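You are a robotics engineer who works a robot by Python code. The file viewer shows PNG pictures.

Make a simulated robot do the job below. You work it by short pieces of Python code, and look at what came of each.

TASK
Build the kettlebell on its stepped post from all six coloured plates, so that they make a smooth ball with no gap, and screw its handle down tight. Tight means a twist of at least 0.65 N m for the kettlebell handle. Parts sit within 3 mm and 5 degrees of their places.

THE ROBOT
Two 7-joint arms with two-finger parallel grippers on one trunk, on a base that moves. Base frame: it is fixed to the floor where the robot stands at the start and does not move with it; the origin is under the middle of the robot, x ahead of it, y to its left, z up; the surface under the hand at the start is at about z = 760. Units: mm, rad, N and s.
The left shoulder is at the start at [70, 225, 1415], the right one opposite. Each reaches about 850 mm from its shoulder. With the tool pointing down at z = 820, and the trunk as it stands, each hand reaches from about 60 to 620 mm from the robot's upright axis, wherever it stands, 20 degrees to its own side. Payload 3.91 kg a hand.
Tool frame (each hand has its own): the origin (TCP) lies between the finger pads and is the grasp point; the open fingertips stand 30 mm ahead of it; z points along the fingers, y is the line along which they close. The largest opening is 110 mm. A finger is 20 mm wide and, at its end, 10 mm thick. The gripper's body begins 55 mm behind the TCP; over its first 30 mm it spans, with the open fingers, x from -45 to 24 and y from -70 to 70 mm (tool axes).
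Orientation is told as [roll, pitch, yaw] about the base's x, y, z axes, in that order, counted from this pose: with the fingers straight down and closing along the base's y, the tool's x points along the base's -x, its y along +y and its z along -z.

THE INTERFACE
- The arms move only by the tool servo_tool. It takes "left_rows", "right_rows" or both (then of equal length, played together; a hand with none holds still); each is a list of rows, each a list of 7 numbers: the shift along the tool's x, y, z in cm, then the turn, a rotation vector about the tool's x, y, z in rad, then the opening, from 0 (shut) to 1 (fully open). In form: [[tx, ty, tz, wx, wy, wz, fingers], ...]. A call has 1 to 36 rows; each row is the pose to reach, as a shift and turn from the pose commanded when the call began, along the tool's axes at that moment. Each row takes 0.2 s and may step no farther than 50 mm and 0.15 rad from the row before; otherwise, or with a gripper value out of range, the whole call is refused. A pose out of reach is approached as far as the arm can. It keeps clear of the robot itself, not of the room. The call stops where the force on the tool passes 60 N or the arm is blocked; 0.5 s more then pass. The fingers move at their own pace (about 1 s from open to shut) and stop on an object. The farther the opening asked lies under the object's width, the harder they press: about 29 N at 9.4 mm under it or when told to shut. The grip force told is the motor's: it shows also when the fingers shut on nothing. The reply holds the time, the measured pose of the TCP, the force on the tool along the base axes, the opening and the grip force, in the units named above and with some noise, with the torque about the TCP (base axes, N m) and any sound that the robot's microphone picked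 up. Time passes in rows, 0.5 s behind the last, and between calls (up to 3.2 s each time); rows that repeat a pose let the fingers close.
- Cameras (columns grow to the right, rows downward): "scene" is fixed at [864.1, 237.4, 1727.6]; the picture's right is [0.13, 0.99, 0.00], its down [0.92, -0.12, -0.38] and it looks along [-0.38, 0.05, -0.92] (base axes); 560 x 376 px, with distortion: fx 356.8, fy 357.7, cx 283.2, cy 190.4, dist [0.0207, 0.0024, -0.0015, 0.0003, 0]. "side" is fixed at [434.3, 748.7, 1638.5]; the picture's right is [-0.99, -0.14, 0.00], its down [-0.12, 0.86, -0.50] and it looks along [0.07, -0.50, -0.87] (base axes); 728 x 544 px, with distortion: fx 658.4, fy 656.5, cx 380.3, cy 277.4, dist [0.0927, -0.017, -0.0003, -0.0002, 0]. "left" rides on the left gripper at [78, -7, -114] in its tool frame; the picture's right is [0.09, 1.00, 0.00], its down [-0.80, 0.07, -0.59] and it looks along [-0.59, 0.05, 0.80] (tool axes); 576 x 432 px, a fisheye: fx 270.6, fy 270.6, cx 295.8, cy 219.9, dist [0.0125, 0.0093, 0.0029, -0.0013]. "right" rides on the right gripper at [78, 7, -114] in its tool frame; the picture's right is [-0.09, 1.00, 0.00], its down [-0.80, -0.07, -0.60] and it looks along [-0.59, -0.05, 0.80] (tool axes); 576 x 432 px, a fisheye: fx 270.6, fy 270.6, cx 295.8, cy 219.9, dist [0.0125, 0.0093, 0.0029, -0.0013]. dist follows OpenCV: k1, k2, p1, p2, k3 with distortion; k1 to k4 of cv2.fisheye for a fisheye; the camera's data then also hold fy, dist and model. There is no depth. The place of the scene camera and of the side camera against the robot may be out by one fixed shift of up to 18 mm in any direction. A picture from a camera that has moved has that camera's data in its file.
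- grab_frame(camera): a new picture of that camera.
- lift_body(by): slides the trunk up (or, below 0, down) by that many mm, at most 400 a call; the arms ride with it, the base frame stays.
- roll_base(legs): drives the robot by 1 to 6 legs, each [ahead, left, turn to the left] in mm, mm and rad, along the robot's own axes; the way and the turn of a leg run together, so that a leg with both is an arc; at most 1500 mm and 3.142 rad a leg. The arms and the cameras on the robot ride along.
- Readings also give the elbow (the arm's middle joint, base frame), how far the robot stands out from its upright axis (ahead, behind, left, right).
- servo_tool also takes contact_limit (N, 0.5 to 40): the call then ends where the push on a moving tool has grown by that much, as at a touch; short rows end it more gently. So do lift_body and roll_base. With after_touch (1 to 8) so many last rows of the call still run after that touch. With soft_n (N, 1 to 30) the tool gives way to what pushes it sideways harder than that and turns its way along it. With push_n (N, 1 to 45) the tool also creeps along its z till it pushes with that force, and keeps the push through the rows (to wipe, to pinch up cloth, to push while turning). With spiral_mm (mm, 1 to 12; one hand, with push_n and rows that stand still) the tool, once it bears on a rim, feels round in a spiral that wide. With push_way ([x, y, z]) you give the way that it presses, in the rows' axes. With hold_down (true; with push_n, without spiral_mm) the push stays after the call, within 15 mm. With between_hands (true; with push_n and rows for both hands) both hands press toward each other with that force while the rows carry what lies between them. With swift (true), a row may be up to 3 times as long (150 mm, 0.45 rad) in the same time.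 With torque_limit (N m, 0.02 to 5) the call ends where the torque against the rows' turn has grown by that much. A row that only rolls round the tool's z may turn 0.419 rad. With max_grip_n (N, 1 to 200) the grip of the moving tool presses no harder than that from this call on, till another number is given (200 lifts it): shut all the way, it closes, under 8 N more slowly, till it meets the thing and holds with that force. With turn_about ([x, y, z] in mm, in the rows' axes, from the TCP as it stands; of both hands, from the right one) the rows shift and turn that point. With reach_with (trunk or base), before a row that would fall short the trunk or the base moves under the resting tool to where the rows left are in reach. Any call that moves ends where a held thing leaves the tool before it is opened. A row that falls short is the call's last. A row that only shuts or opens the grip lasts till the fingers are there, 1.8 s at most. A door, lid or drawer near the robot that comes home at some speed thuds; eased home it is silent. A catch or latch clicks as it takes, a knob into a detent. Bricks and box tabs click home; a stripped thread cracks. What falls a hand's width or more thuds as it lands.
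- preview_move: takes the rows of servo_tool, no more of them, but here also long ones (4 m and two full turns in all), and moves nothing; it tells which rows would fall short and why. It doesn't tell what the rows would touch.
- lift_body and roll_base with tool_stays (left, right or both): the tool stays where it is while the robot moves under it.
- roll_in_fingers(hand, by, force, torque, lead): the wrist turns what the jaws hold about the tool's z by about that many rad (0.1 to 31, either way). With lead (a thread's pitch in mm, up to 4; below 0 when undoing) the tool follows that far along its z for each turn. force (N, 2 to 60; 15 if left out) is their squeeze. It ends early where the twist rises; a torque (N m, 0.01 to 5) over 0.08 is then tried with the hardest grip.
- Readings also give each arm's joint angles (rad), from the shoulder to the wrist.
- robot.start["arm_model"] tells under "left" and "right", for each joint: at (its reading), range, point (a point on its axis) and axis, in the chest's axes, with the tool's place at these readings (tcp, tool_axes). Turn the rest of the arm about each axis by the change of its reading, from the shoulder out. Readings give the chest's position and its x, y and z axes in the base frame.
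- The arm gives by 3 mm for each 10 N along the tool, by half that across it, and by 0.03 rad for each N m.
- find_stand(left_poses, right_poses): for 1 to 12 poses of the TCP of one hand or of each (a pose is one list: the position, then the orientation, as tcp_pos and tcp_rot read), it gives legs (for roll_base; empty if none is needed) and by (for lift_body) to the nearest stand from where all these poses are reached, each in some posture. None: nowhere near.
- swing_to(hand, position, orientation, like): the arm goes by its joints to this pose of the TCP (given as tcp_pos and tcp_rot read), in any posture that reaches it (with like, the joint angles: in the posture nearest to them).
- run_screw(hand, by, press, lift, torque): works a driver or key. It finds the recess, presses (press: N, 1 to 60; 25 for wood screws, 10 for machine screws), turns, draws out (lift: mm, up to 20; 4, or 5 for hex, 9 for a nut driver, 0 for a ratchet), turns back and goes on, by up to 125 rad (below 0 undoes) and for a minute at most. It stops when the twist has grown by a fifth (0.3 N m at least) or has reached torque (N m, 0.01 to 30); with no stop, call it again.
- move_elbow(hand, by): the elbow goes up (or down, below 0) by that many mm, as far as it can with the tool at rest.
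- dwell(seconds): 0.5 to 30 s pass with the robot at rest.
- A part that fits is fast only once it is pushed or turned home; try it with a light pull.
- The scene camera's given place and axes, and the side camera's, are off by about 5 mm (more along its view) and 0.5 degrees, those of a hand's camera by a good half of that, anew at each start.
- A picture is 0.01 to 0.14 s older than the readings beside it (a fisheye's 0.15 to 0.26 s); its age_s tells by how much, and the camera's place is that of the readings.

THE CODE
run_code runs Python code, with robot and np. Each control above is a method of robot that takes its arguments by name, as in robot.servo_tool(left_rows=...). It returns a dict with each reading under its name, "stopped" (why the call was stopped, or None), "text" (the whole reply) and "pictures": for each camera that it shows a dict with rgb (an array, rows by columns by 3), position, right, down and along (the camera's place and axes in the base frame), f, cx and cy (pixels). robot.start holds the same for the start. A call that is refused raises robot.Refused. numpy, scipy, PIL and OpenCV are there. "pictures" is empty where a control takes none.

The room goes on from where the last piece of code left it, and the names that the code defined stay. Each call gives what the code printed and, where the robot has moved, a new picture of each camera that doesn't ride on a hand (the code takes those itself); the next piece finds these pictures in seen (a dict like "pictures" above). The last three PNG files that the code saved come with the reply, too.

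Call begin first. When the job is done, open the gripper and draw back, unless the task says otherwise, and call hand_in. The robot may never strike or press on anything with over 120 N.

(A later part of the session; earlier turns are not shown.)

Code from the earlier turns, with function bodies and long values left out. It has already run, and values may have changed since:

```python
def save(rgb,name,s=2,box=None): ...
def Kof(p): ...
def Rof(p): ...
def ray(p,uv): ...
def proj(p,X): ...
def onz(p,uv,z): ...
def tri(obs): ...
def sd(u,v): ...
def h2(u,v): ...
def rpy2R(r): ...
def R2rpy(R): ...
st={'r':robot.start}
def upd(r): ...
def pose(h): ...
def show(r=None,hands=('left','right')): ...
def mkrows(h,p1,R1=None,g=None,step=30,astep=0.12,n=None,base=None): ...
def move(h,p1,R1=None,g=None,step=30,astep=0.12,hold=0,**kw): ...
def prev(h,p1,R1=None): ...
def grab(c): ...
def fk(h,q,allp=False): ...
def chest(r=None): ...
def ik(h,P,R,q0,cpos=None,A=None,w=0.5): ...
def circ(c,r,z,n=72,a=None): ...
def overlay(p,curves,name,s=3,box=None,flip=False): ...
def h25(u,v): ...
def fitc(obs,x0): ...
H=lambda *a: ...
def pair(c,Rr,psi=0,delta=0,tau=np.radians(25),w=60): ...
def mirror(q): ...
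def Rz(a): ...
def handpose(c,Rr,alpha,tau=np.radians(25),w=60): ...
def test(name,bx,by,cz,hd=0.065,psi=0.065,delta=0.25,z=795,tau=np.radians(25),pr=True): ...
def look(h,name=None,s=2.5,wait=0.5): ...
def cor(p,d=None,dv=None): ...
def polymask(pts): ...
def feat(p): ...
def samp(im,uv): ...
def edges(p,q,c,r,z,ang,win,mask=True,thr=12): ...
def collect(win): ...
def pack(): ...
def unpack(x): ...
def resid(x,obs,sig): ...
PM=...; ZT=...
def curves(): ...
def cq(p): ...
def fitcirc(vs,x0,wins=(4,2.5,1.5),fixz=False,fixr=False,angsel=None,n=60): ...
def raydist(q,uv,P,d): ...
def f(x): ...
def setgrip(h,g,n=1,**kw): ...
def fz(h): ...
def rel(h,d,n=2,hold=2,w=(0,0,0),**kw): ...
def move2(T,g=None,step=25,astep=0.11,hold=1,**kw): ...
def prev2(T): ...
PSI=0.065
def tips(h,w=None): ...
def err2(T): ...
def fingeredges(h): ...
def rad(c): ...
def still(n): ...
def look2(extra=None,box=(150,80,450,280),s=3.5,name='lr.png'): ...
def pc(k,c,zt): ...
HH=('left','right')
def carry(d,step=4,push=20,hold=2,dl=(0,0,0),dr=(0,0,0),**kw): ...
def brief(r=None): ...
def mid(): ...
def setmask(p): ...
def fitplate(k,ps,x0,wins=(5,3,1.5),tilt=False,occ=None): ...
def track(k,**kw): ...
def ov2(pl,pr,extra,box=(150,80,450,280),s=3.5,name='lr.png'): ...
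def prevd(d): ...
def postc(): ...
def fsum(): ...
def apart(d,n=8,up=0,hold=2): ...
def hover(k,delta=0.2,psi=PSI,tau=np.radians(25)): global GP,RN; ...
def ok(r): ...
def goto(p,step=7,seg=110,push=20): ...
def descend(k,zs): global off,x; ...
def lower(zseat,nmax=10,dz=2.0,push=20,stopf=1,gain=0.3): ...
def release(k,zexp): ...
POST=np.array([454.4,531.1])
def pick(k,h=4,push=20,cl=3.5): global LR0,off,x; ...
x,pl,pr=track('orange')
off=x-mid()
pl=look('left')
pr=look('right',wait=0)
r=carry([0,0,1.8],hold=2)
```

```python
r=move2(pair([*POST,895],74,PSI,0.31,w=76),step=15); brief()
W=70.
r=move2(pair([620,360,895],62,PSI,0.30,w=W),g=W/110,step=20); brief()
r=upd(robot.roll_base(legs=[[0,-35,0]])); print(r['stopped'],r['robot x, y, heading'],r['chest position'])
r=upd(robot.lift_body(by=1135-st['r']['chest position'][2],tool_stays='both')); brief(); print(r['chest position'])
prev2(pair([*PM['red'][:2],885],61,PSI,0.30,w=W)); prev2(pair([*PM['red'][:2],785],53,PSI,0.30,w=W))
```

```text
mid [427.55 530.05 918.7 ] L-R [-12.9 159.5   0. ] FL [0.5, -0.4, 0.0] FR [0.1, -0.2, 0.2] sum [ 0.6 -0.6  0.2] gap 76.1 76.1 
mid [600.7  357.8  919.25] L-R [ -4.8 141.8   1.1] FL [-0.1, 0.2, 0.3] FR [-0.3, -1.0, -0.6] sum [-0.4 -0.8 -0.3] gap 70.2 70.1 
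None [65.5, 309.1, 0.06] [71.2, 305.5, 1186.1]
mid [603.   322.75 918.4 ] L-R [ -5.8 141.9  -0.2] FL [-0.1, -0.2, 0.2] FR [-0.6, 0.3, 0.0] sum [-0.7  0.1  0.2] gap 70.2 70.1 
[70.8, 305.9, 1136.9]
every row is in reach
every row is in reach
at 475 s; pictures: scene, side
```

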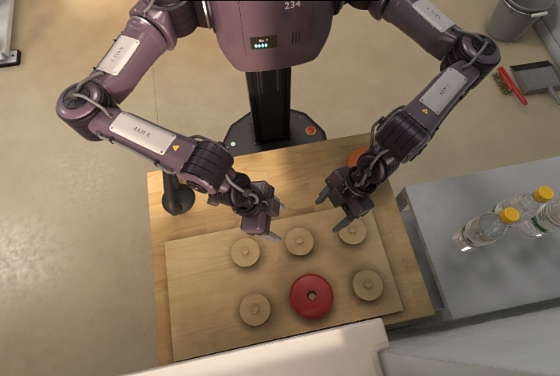

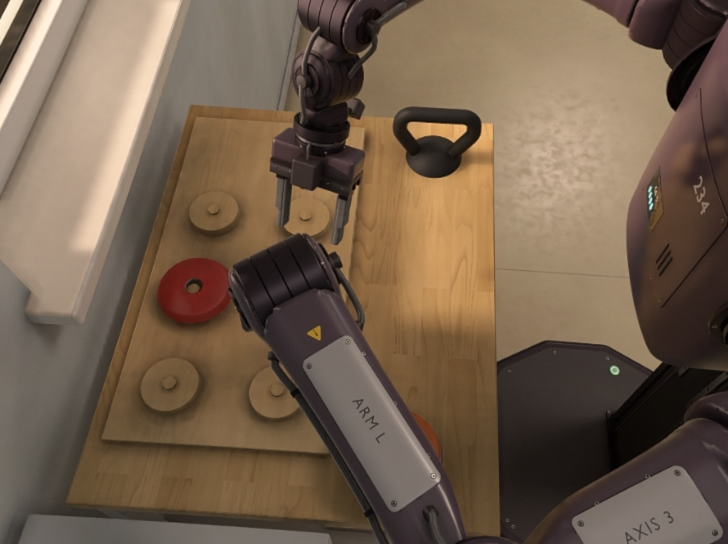

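```python
hover('red',delta=0.30)
pick('red',h=3.3)
```

```text
mid [753.5  320.15 908.25] L-R [ -5.8 132.7  -0.7] FL [0.2, 0.2, 0.5] FR [0.4, 0.1, 0.3] sum [0.6 0.3 0.8] gap 70.2 70.1 
mid [754.1  322.25 837.25] L-R [-10.6 139.7  -1.7] FL [-0.9, -0.3, 0.1] FR [-0.4, 0.1, 1.1] sum [-1.3 -0.2  1.2] gap 70.2 70.1 
  err left [ 0.35 -2.86  1.56] [ 1.18  4.34 -9.49]
  err right [-1.37  0.45 -0.14] [ 3.36 -4.54  2.11]
t 480.3 stopped None
  left [748.8, 392.1, 836.4] [0.004, -0.439, -1.198] F [-0.9, -0.3, 0.1] T [0.01, 0.0, -0.02] gap 70.2 gf 0.0 q [1.492, 0.101, -1.649, 0.555, -1.133, 0.335, 0.829]
  right [759.4, 252.4, 838.1] [0.004, -0.432, 1.332] F [-0.4, 0.1, 1.1] T [0.02, -0.01, 0.01] gap 70.1 gf 0.0 q [1.506, 0.188, -1.681, 0.567, -1.157, 0.394, 0.75]
  | left joints allow a turn about the tool's z of: [4.712, -2.793]
  | right joints allow a turn about the tool's z of: [2.618, -4.538]
plate [774.88 322.84 802.94  -0.     0.  ] 0.19379643802555227 168
mid [753.9  320.5  829.65] L-R [ -6.  130.8  -0.5] FL [0.1, 0.4, 0.6] FR [-0.1, 0.6, 0.4] sum [0. 1. 1.] gap 70.2 70.1 
  tips left r [57.63 58.14] z [806.32 806.58]
  tips right r [58.35 60.12] z [807.28 806.84]
mid [754.   320.95 809.45] L-R [-11.8 130.5   1.7] FL [-0.1, 0.3, 0.4] FR [0.2, -0.1, -0.6] sum [ 0.1  0.2 -0.2] gap 70.2 70.1 
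  tips left r [60.4  57.59] z [787.51 787.06]
  tips right r [59.06 57.68] z [785.44 785.69]
mid [756.25 321.75 809.35] L-R [ -7.3 124.7  -2.1] FL [0.5, 0.1, -0.3] FR [0.7, -0.4, 0.4] sum [ 1.2 -0.3  0.1] gap 70.2 70.1 
  tips left r [55.42 56.81] z [785.33 785.33]
  tips right r [55.7  55.35] z [787.24 787.49]
mid [756.15 321.9  811.2 ] L-R [ -7.5 124.8   1.6] FL [-0.4, 0.6, -0.4] FR [-0.1, 0.5, -0.2] sum [-0.5  1.1 -0.6] gap 70.2 70.1 
  tips left r [55.61 57.01] z [789.03 789.03]
  tips right r [55.61 55.29] z [787.24 787.49]
tips too high
at 486 s; pictures: scene, side, lr.png
```

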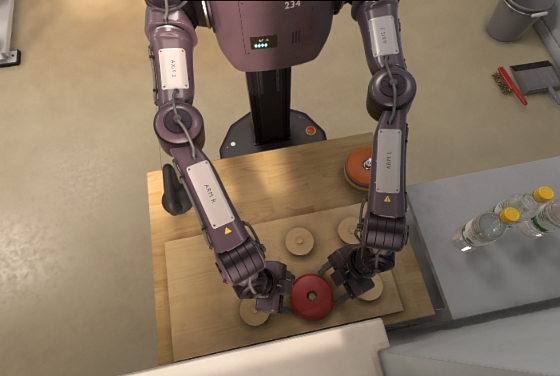

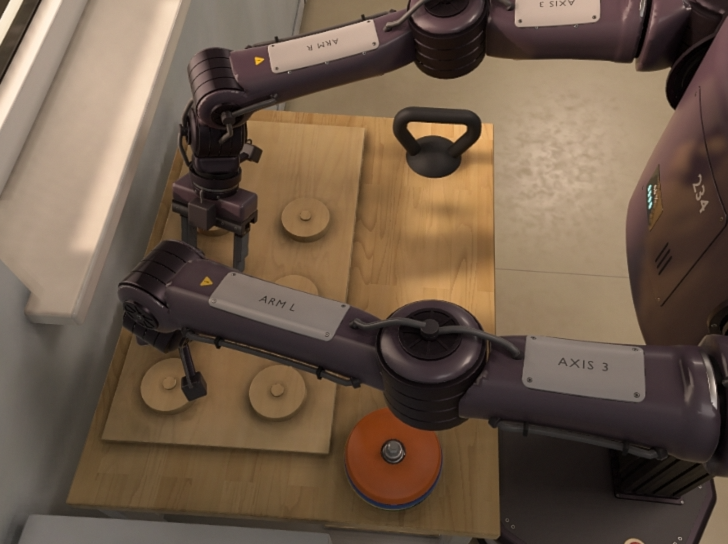

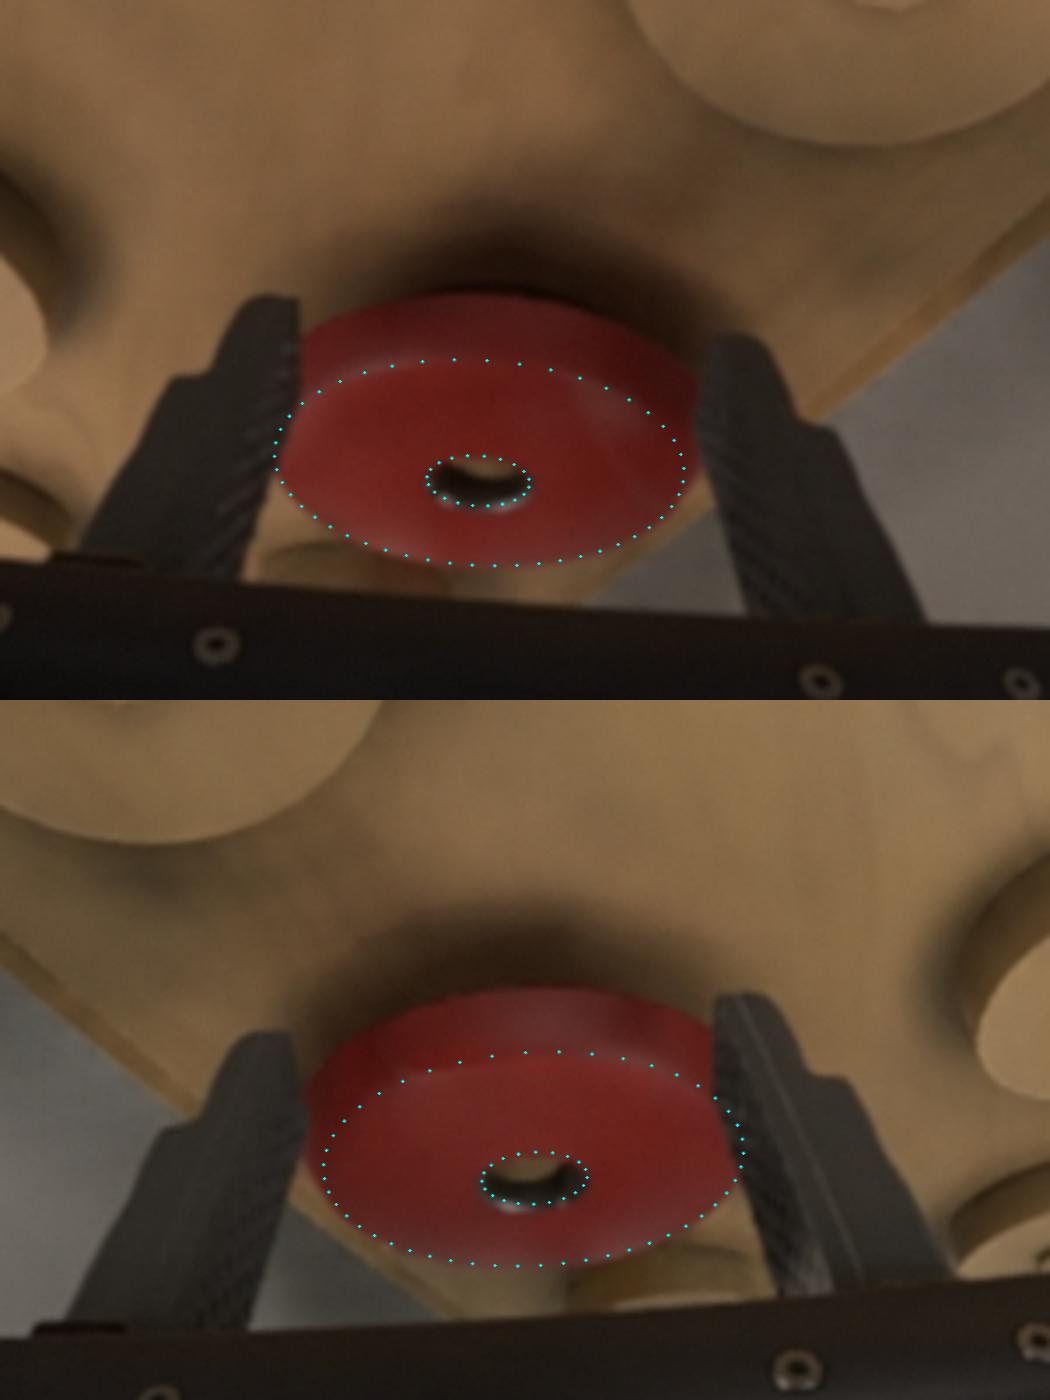

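```python
k='red'
for i in range(3):
    ez={hh:787.0-tips(hh)[:,2].mean() for hh in HH}
    if max(abs(v) for v in ez.values())<1.0: break
    r=carry([0,0,0],dl=[0,0,ez['left']*0.45],dr=[0,0,ez['right']*0.45],hold=2,push=None); rad(PM[k])
assert max(tips(hh)[:,2].max() for hh in HH)<788.3
r=carry([0,0,0],hold=8,push=8); brief()
r=carry([0,0,0],hold=6,push=20); brief(); rad(PM[k])
off=np.r_[PM[k][:2],ZT]-mid(); LR0=pose('left')[0]-pose('right')[0]
r=carry([0,0,7],step=2); brief()
r=upd(robot.dwell(seconds=1.5)); brief()
x,pl,pr=track(k); off=x-mid(); ov2(pl,pr,pc(k,x,x[2]))
```

```text
tips left r [54.94 55.78] z [787.23 787.23]
  tips right r [55.75 55.05] z [786.54 786.79]
mid [756.95 321.1  808.8 ] L-R [ -5.9 117.4  -1. ] FL [-1.7, 7.7, -1.1] FR [1.6, -6.4, -0.7] sum [-0.1  1.3 -1.8] gap 70.8 70.6 
mid [758.9  321.45 808.  ] L-R [ -6.6 113.3  -1. ] FL [-3.2, 19.1, -0.8] FR [1.6, -19.0, -1.2] sum [-1.6  0.1 -2. ] gap 71.3 71.5 
  tips left r [49.34 54.35] z [783.94 784.13]
  tips right r [54.47 49.48] z [785.45 784.67]
mid [758.55 321.45 814.15] L-R [ -6.7 112.5  -0.3] FL [-2.7, 18.9, -3.1] FR [2.4, -20.1, -2.5] sum [-0.3 -1.2 -5.6] gap 71.4 71.6 
mid [758.55 321.4  814.15] L-R [ -6.7 112.6  -0.3] FL [-3.4, 19.5, -4.6] FR [3.0, -19.9, -2.8] sum [-0.4 -0.4 -7.4] gap 71.4 71.6 
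plate [778.96 322.52 807.22] tilt [ 0. -0.] res 0.25 81 off [20.41  1.12 -6.93]
at 494 s; pictures: scene, side, lr.png
```

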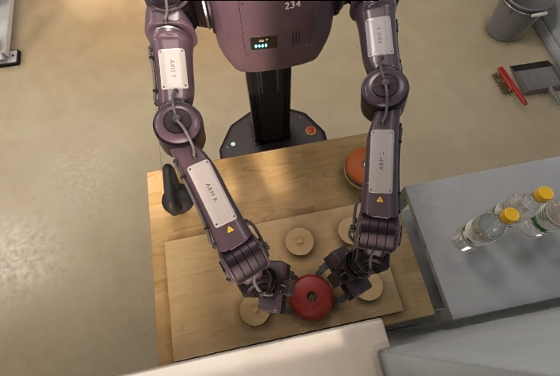

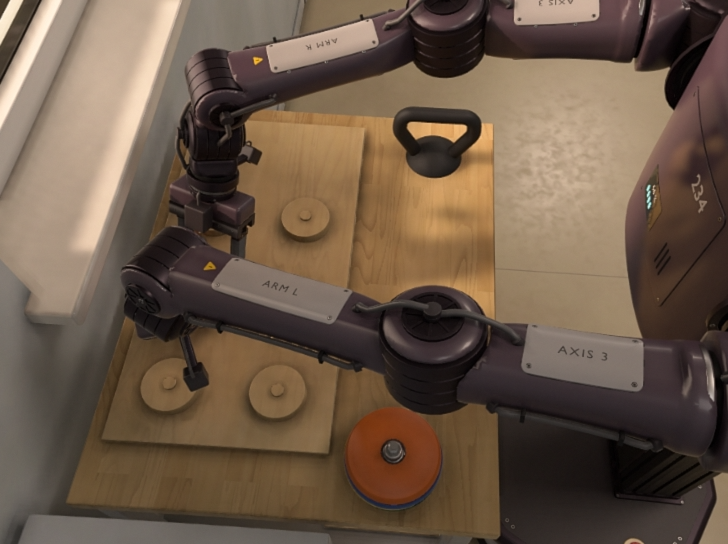

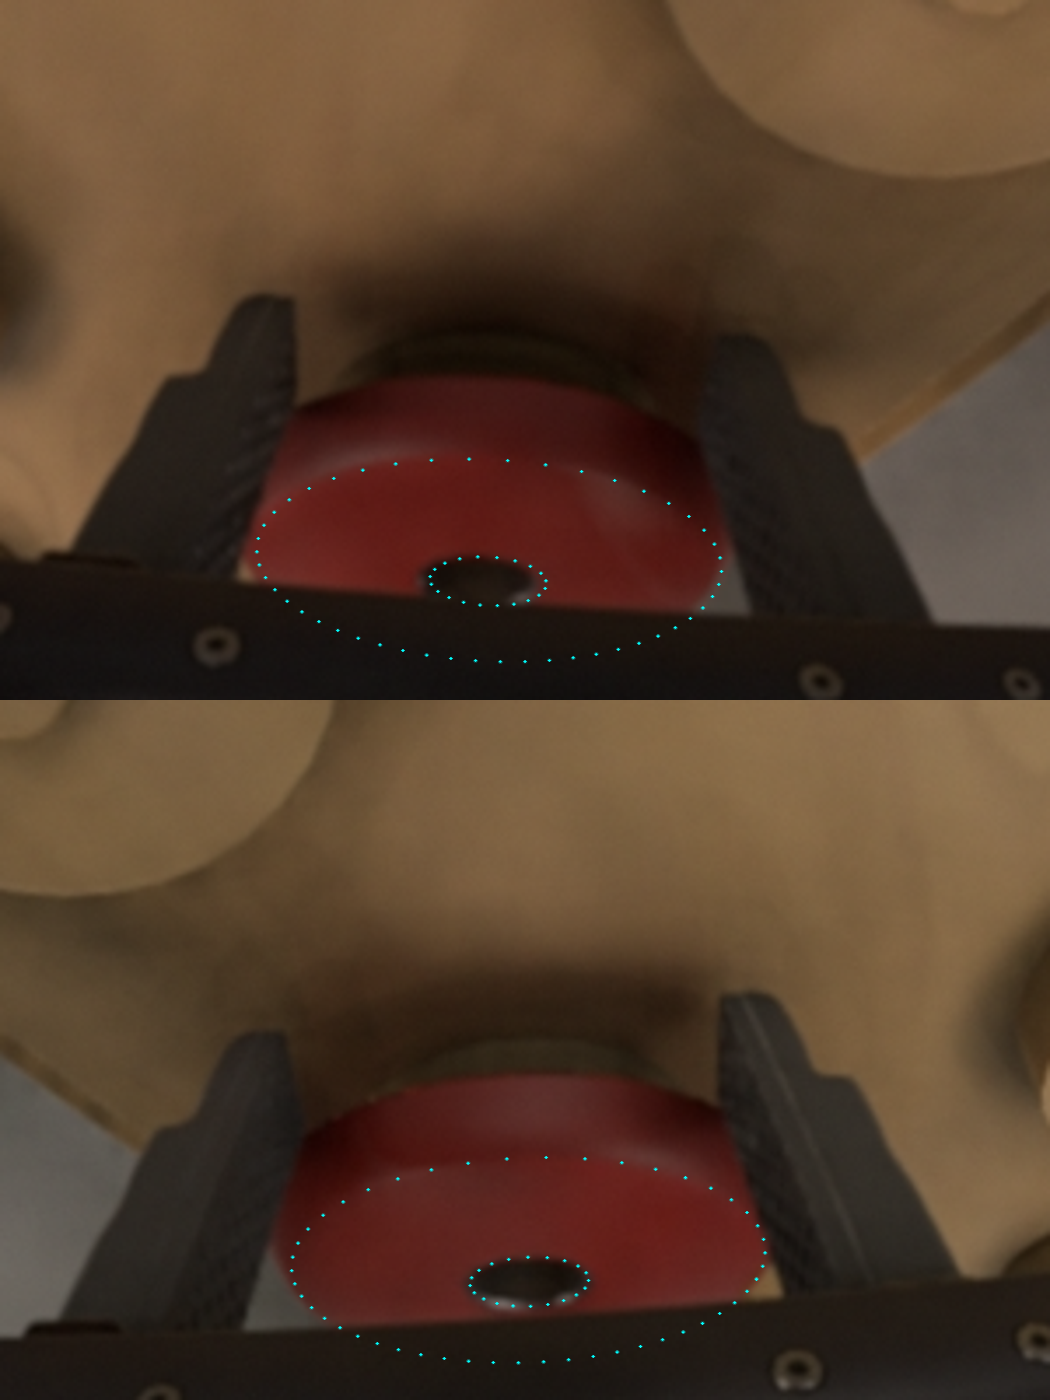

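```python
r=carry([-0.5,0,12],step=2); brief(); ok(r)
goto([*x[:2],845],step=4)
goto([640,330,850])
r=upd(robot.roll_base(legs=[[0,40,0]],contact_limit=15)); brief(); print(r['robot x, y, heading'])
r=upd(robot.lift_body(by=52,contact_limit=15)); brief(); ok(r)
x,pl,pr=track('red'); off=x-mid(); ov2(pl,pr,pc('red',x,x[2]))
prevd(np.r_[POST,900]-(mid()+off)); prevd(np.r_[POST,845]-(mid()+off))
```

```text
mid [757.9  320.4  827.05] L-R [ -7.4 111.8  -0.5] FL [-2.0, 19.5, -3.3] FR [2.5, -19.4, -3.3] sum [ 0.5  0.1 -6.6] gap 71.8 71.6 
mid [757.45 321.7  851.  ] L-R [ -5.9 111.6  -0.2] FL [-4.2, 20.5, -3.9] FR [4.0, -19.7, -3.3] sum [-0.2  0.8 -7.2] gap 71.6 71.6 
mid [684.7  326.4  853.35] L-R [ -6.  113.6  -0.3] FL [-1.5, 19.1, -3.5] FR [2.1, -20.7, -3.2] sum [ 0.6 -1.6 -6.7] gap 71.7 71.6 
mid [618.6  328.4  855.85] L-R [ -5.8 111.6  -1.9] FL [-1.7, 20.5, -3.3] FR [1.4, -20.6, -3.3] sum [-0.3 -0.1 -6.6] gap 71.7 71.6 
mid [618.   368.35 856.85] L-R [ -7.8 112.7   0.9] FL [-1.4, 20.2, -3.1] FR [1.8, -20.2, -3.5] sum [ 0.4  0.  -6.6] gap 71.7 71.6 
[62.3, 346.6, 0.058]
mid [617.9  368.35 908.2 ] L-R [ -7.  113.5  -0.8] FL [-2.4, 19.6, -4.2] FR [1.7, -19.5, -2.9] sum [-0.7  0.1 -7.1] gap 71.7 71.6 
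plate [636.67 367.95 902.42] tilt [ 0. -0.] res 0.26 85 off [18.52 -0.35 -6.13]
every row is in reach
every row is in reach
at 509 s; pictures: scene, side, lr.png
```

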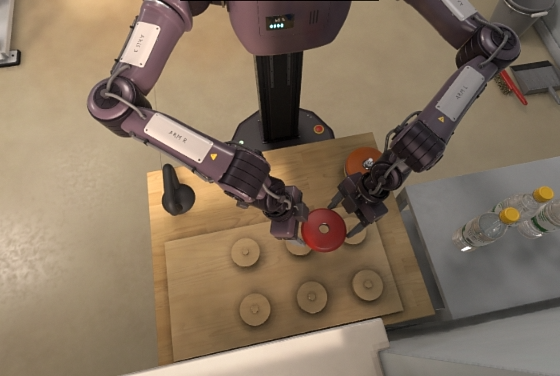

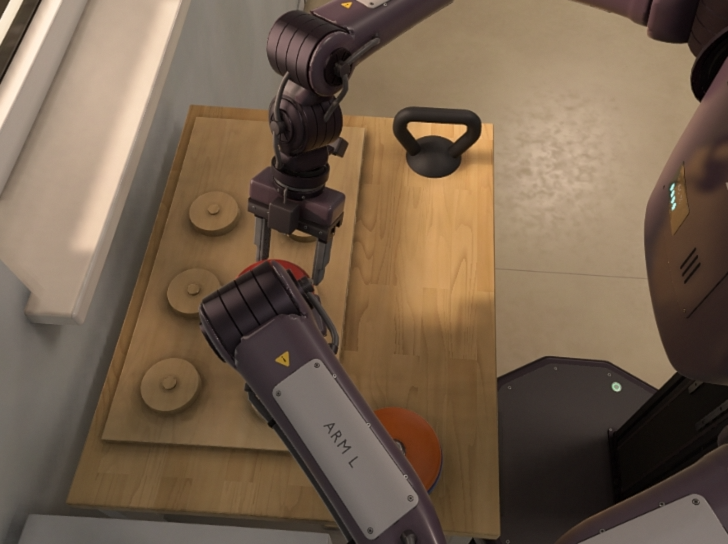

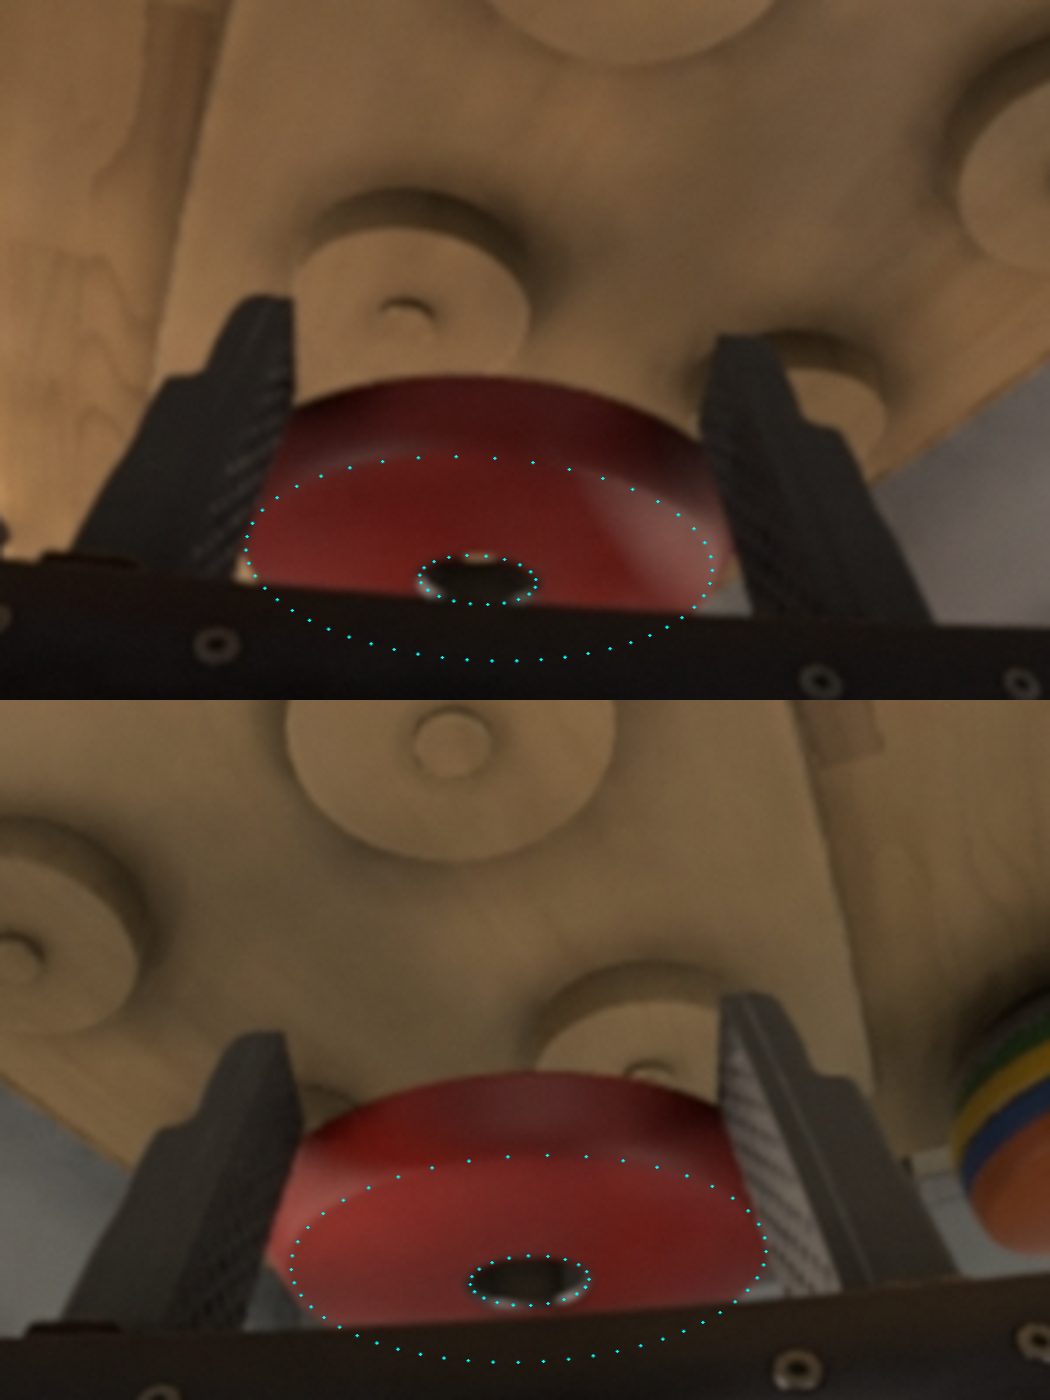

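```python
POST=np.array([454.3,530.9])
goto([*POST,900])
x,pl,pr=track('red'); off=x-mid()
assert np.linalg.norm(x[:2]-POST)<4
pl,pr=descend('red',(884,870,861))
lower(835); rad(POST)
pl=look('left'); pr=look('right',wait=0); ov2(pl,pr,[])
```

```text
mid [556.85 422.35 907.75] L-R [ -8.9 111.7  -0.5] FL [-1.0, 20.1, -3.7] FR [2.0, -20.9, -3.3] sum [ 1.  -0.8 -7. ] gap 71.7 71.5 
mid [496.2  477.6  907.75] L-R [ -6.4 113.4   2.3] FL [-3.1, 19.2, -4.4] FR [3.1, -20.5, -3.3] sum [ 0.  -1.3 -7.7] gap 71.7 71.6 
mid [434.9  531.7  905.45] L-R [ -8.  113.    0.5] FL [-2.2, 20.1, -3.7] FR [3.0, -20.4, -3.2] sum [ 0.8 -0.3 -6.9] gap 72.0 71.6 
plate [454.79 531.07 898.84] tilt [-0. -0.] res 0.25 82 off [19.89 -0.83 -6.51]
mid [434.  531.2 890. ] L-R [ -7.  113.8   1.2] FL [-2.7, 19.1, -4.5] FR [2.1, -20.4, -2.5] sum [-0.6 -1.3 -7. ] gap 72.0 71.6 
plate [454.18 530.84 884.8 ] tilt [-0. -0.] res 0.18 81 off [19.88 -0.51 -5.15]
mid [436.35 531.05 875.75] L-R [ -7.7 113.1   0.9] FL [-3.1, 19.8, -3.7] FR [2.3, -19.5, -3.5] sum [-0.8  0.3 -7.2] gap 72.0 71.6 
plate [454.21 531.33 869.47] tilt [-0. -0.] res 0.21 82 off [17.86  0.28 -6.18]
mid [435.55 531.05 867.3 ] L-R [ -6.5 113.5   1.4] FL [-2.9, 20.1, -4.2] FR [3.3, -20.8, -3.1] sum [ 0.4 -0.7 -7.3] gap 72.0 71.7 
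plate [454.25 531.75 860.42] tilt [ 0. -0.] res 0.22 88 off [18.7   0.6  -6.83]
mid [435.1  532.05 865.25] L-R [ -7.  113.1  -0.5] FL [-2.0, 20.1, -3.3] FR [2.7, -20.1, -3.3] sum [ 0.7  0.  -6.6] gap 72.0 71.7 
    tip z [841.48 841.55 842.36 841.63]
mid [434.25 530.95 863.7 ] L-R [ -6.3 114.5  -0.4] FL [-1.7, 19.9, -3.5] FR [3.2, -19.4, -2.5] sum [ 1.5  0.5 -6. ] gap 72.0 71.6 
    tip z [839.92 839.98 840.69 839.97]
mid [435.45 531.6  861.25] L-R [ -5.5 113.    0.3] FL [-1.3, 19.9, -3.9] FR [1.3, -19.8, -3.9] sum [ 0.   0.1 -7.8] gap 72.0 71.7 
    tip z [837.88 837.95 837.96 837.1 ]
mid [435.5 531.6 859.6] L-R [ -7.4 113.   -0.6] FL [-2.7, 20.6, -4.7] FR [2.6, -19.9, -2.5] sum [-0.1  0.7 -7.2] gap 72.0 71.7 
    tip z [835.74 835.81 836.65 836.06]
  tips left r [53.34 54.79] z [835.74 835.81]
  tips right r [51.36 51.24] z [836.65 836.06]
at 530 s; pictures: scene, side, lr.png
```

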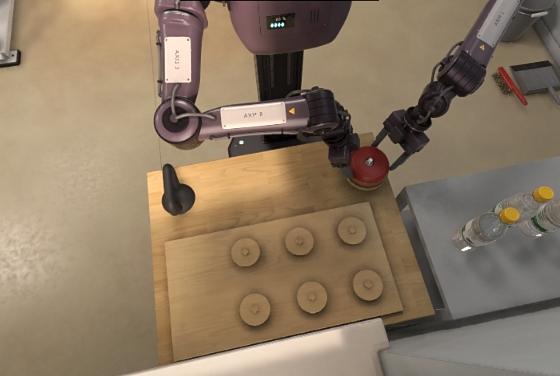

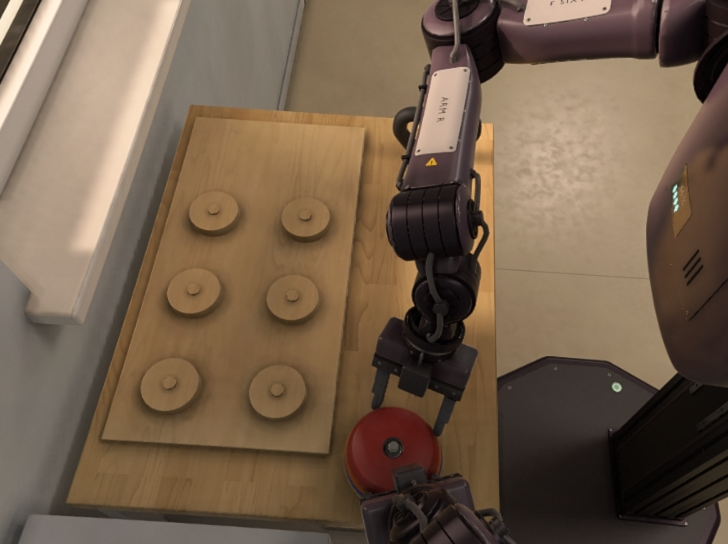

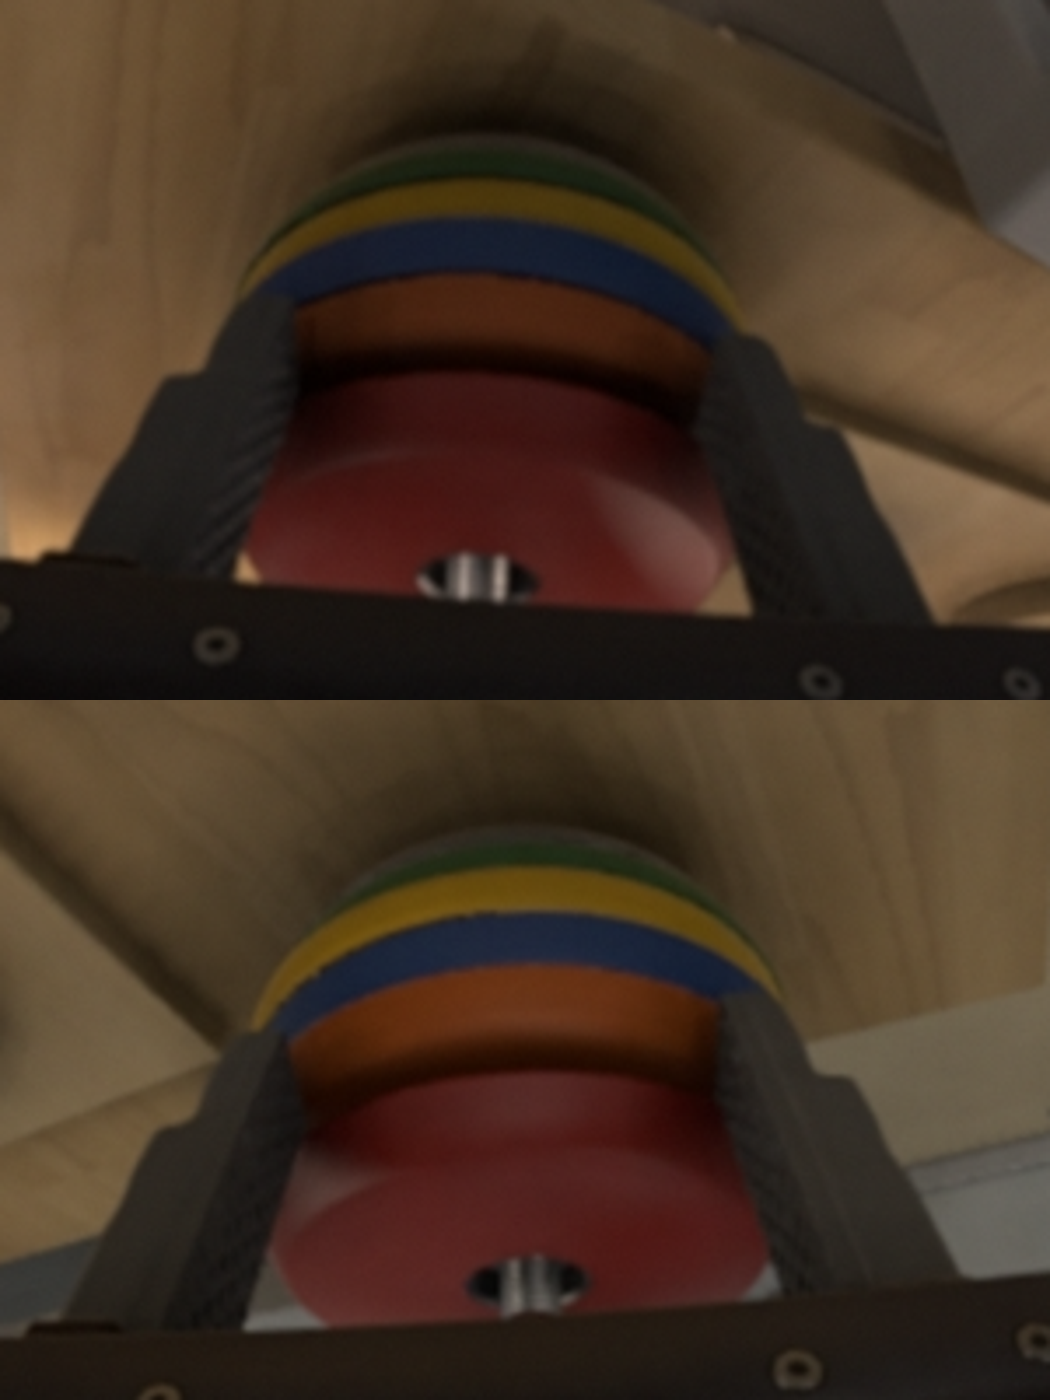

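```python
r=carry([0,-0.3,-1.2],hold=3); brief(); rad(POST)
xr=release('red',845.4)
```

```text
mid [435.4 531.8 859.3] L-R [ -7.4 114.   -0.6] FL [-2.2, 19.2, -1.8] FR [2.2, -19.0, -3.4] sum [ 0.   0.2 -5.2] gap 72.0 71.7 
  tips left r [53.68 55.37] z [835.54 835.54]
  tips right r [51.44 51.51] z [836.41 835.82]
mid [434.05 530.75 858.9 ] L-R [ -6.9 115.5  -1.4] FL [-0.5, 6.9, -4.3] FR [2.1, -6.7, -2.3] sum [ 1.6  0.2 -6.6] gap 71.7 70.6 
mid [436.  529.8 861.7] L-R [ -7.8 122.2  -1.8] FL [-1.4, 0.2, 0.5] FR [-0.4, -0.3, -0.5] sum [-1.8 -0.1  0. ] gap 70.3 70.0 
mid [439.05 530.85 861.  ] L-R [ -7.1 153.1  -3.2] FL [0.1, 0.1, -1.0] FR [-0.5, 1.0, -0.1] sum [-0.4  1.1 -1.1] gap 70.1 70.0 
mid [437.65 529.95 880.35] L-R [ -9.3 164.9  -1.9] FL [0.1, -0.3, -0.3] FR [0.6, 0.5, -0.3] sum [ 0.7  0.2 -0.6] gap 70.1 70.0 
seated [454.24 531.57 846.34   0.     0.  ] 0.30662573744672883 155
at 540 s; pictures: scene, side, lr.png
```

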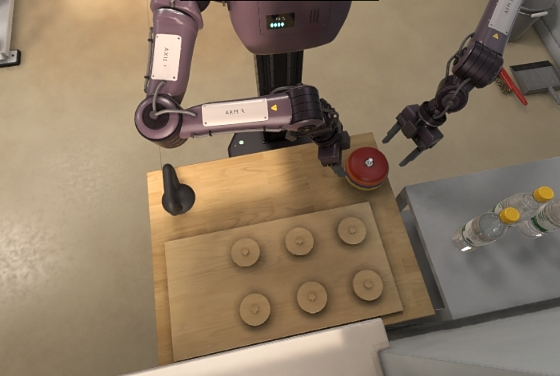

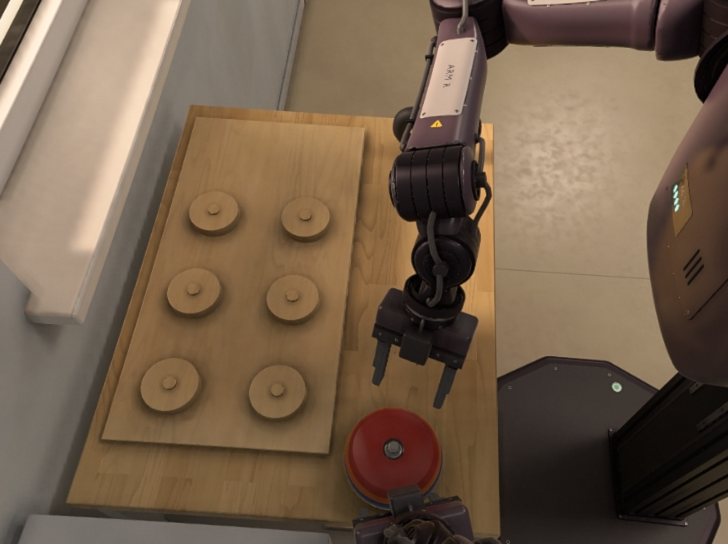

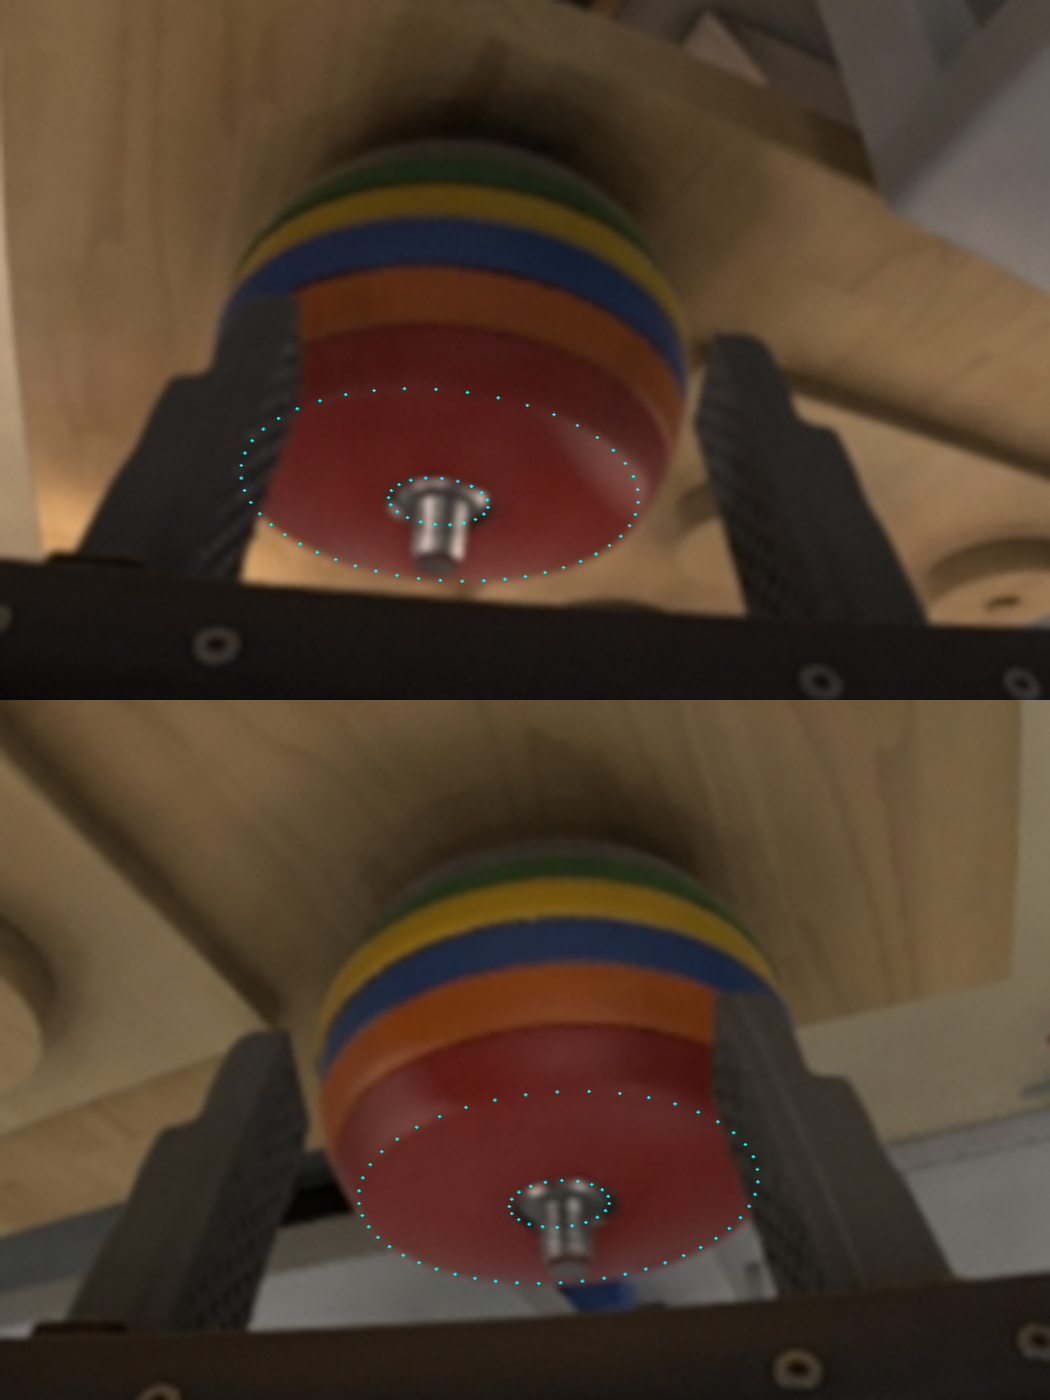

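```python
r=move2(pair([*POST,915],80,PSI,0.3,w=70),step=15); brief()
r=upd(robot.lift_body(by=70)); print(r['chest position'])
r=move('left',[430,680,1010],rpy2R([0,-0.44,-1.2]),step=20); show(r,['left'])
HP=np.array([455.8,-11.5]); Rh=rpy2R([0,0,0.07])
r=move('right',[450,200,990],rpy2R([0,-0.1,0.6]),g=0.55,step=25); show(r,['right'])
prev('right',[*HP,930],Rh); prev('right',[*HP,847],Rh)
r=move('right',[*HP,925],Rh,step=20,hold=1); show(r,['right'])
p=look('right'); ps=grab('side'); ps['cam']='side'
hx,e,n=fitcirc([p,ps],[*HP,760,47.9],fixr=True); print(hx,e,n)
overlay(cor(p),[circ(hx[:2],47.9,hx[2]),np.array([[hx[0]+t,hx[1]+.07*t,857] for t in range(-50,51,5)])],'r.png',2.5);
```

```text
mid [427.5 530.8 938. ] L-R [ -9.4 178.2   0.4] FL [-0.4, -0.1, -0.5] FR [0.9, 0.0, 0.1] sum [ 0.5 -0.1 -0.4] gap 70.1 70.0 
[67.0, 348.7, 1262.3]
t 543.9 stopped None
  left [429.7, 682.2, 1009.9] [-0.003, -0.439, -1.2] F [0.3, -0.3, -0.2] T [-0.01, -0.05, 0.02] gap 70.1 gf 0.0 q [1.154, 1.609, -1.189, 2.131, -1.199, 0.283, 0.883]
  | left joints allow a turn about the tool's z of: [3.84, -2.094]
t 546.5 stopped None
  right [447.1, 198.8, 990.7] [-0.001, -0.101, 0.598] F [0.2, 0.0, -0.1] T [-0.02, 0.0, 0.0] gap 61.0 gf 0.1 q [1.862, 0.915, -1.923, 2.276, -1.293, -0.017, 2.37]
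  | right joints allow a turn about the tool's z of: [0.524, -5.411]
every row is in reach
every row is in reach
t 550.2 stopped None
  right [458.8, -9.7, 925.4] [0.002, -0.002, 0.075] F [0.5, 0.3, 0.2] T [0.0, -0.01, -0.02] gap 61.0 gf 0.0 q [1.772, 1.422, -2.037, 2.0, -1.312, -0.082, 2.115]
  | right joints allow a turn about the tool's z of: [0.873, -5.061]
[454.28 -12.01 760.86  47.9 ] 0.20284081842430696 102
at 551 s; pictures: scene, side, r.png
```

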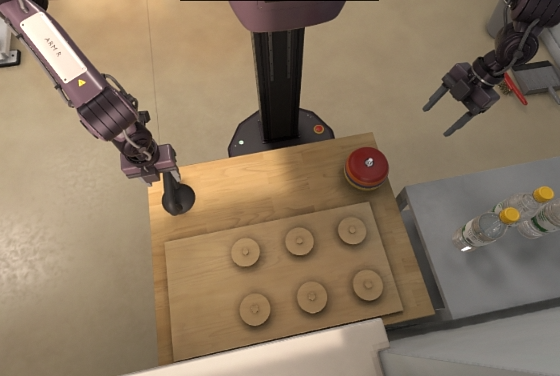

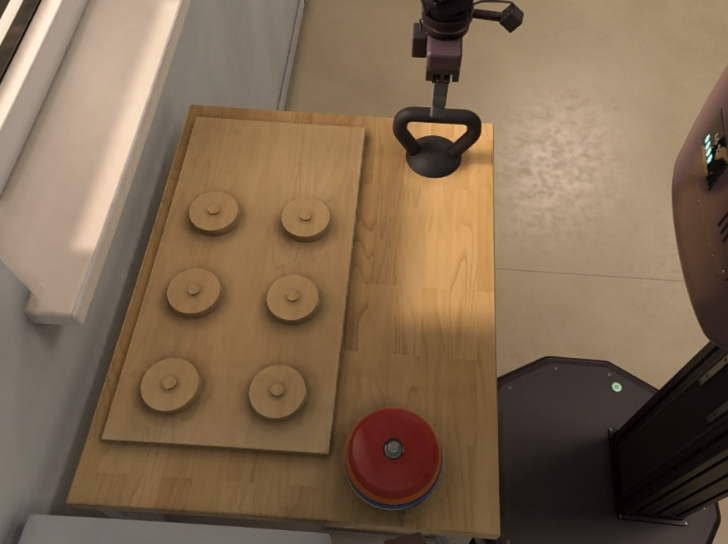

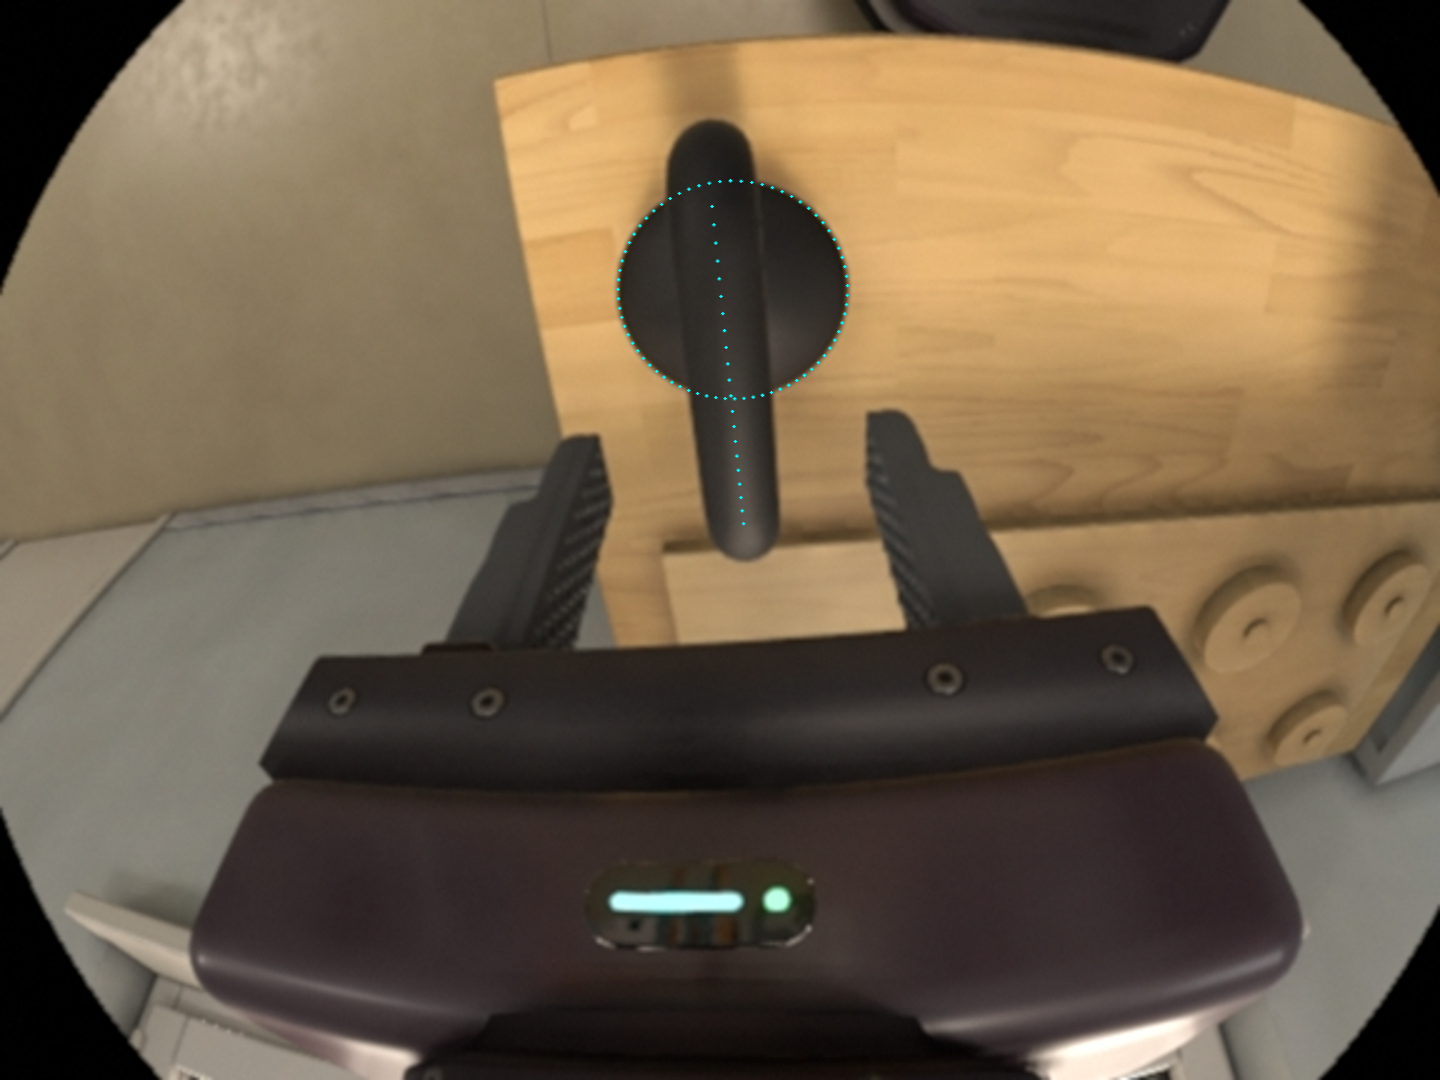

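```python
HP=np.array([454.8,-11.8])
r=move('right',[*HP,880],Rh,step=12,hold=1)
r=move('right',[*HP,849],Rh,step=8,contact_limit=6,hold=1); show(r,['right'])
P,R=pose('right'); e=np.r_[HP,849]-P
if np.linalg.norm(e)>1.2: r=rel('right',e*0.6); show(r,['right'])
r=setgrip('right',0.0,3); show(r,['right']); Pg=pose('right')
pg=look('right')
r=rel('right',[0,0,10],n=6,hold=3); show(r,['right'])
r=upd(robot.dwell(seconds=2)); show(r,['right'])
pb=look('right'); save(np.hstack([pg['rgb'][40:260,200:400],pb['rgb'][40:260,200:400]]),'r.png',3)
```

```text
t 553.5 stopped None
  right [454.2, -10.5, 848.1] [0.002, 0.002, 0.066] F [-0.5, 0.3, -0.4] T [-0.02, 0.0, -0.03] gap 61.0 gf 0.0 q [1.585, 1.332, -2.124, 1.881, -1.051, -0.152, 2.072]
  | right joints allow a turn about the tool's z of: [0.873, -5.061]
t 554.4 stopped None
  right [455.5, -9.6, 849.0] [0.002, 0.0, 0.066] F [0.4, 0.7, -0.9] T [0.02, -0.02, 0.0] gap 61.0 gf 0.0 q [1.585, 1.332, -2.122, 1.881, -1.052, -0.152, 2.073]
  | right joints allow a turn about the tool's z of: [0.873, -5.061]
t 556.0 stopped None
  right [455.2, -12.6, 846.8] [-0.005, -0.003, 0.071] F [1.4, 0.7, -0.3] T [-0.14, 0.19, -0.01] gap 23.7 gf 29.4 q [1.583, 1.332, -2.122, 1.885, -1.049, -0.164, 2.07]
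  | right joints allow a turn about the tool's z of: [0.873, -5.061]
t 558.4 stopped None
  right [455.9, -11.7, 859.4] [-0.002, -0.002, 0.072] F [-0.2, -0.5, -11.5] T [0.03, -0.01, 0.02] gap 23.7 gf 29.1 q [1.602, 1.351, -2.103, 1.906, -1.091, -0.157, 2.075]
  | right joints allow a turn about the tool's z of: [0.873, -5.061]
t 560.4 stopped None
  right [455.8, -11.8, 859.2] [-0.002, -0.002, 0.072] F [0.6, -0.9, -10.5] T [-0.03, -0.03, 0.0] gap 23.7 gf 29.0 q [1.602, 1.351, -2.105, 1.906, -1.089, -0.157, 2.075]
at 561 s; pictures: scene, side, r.png
```

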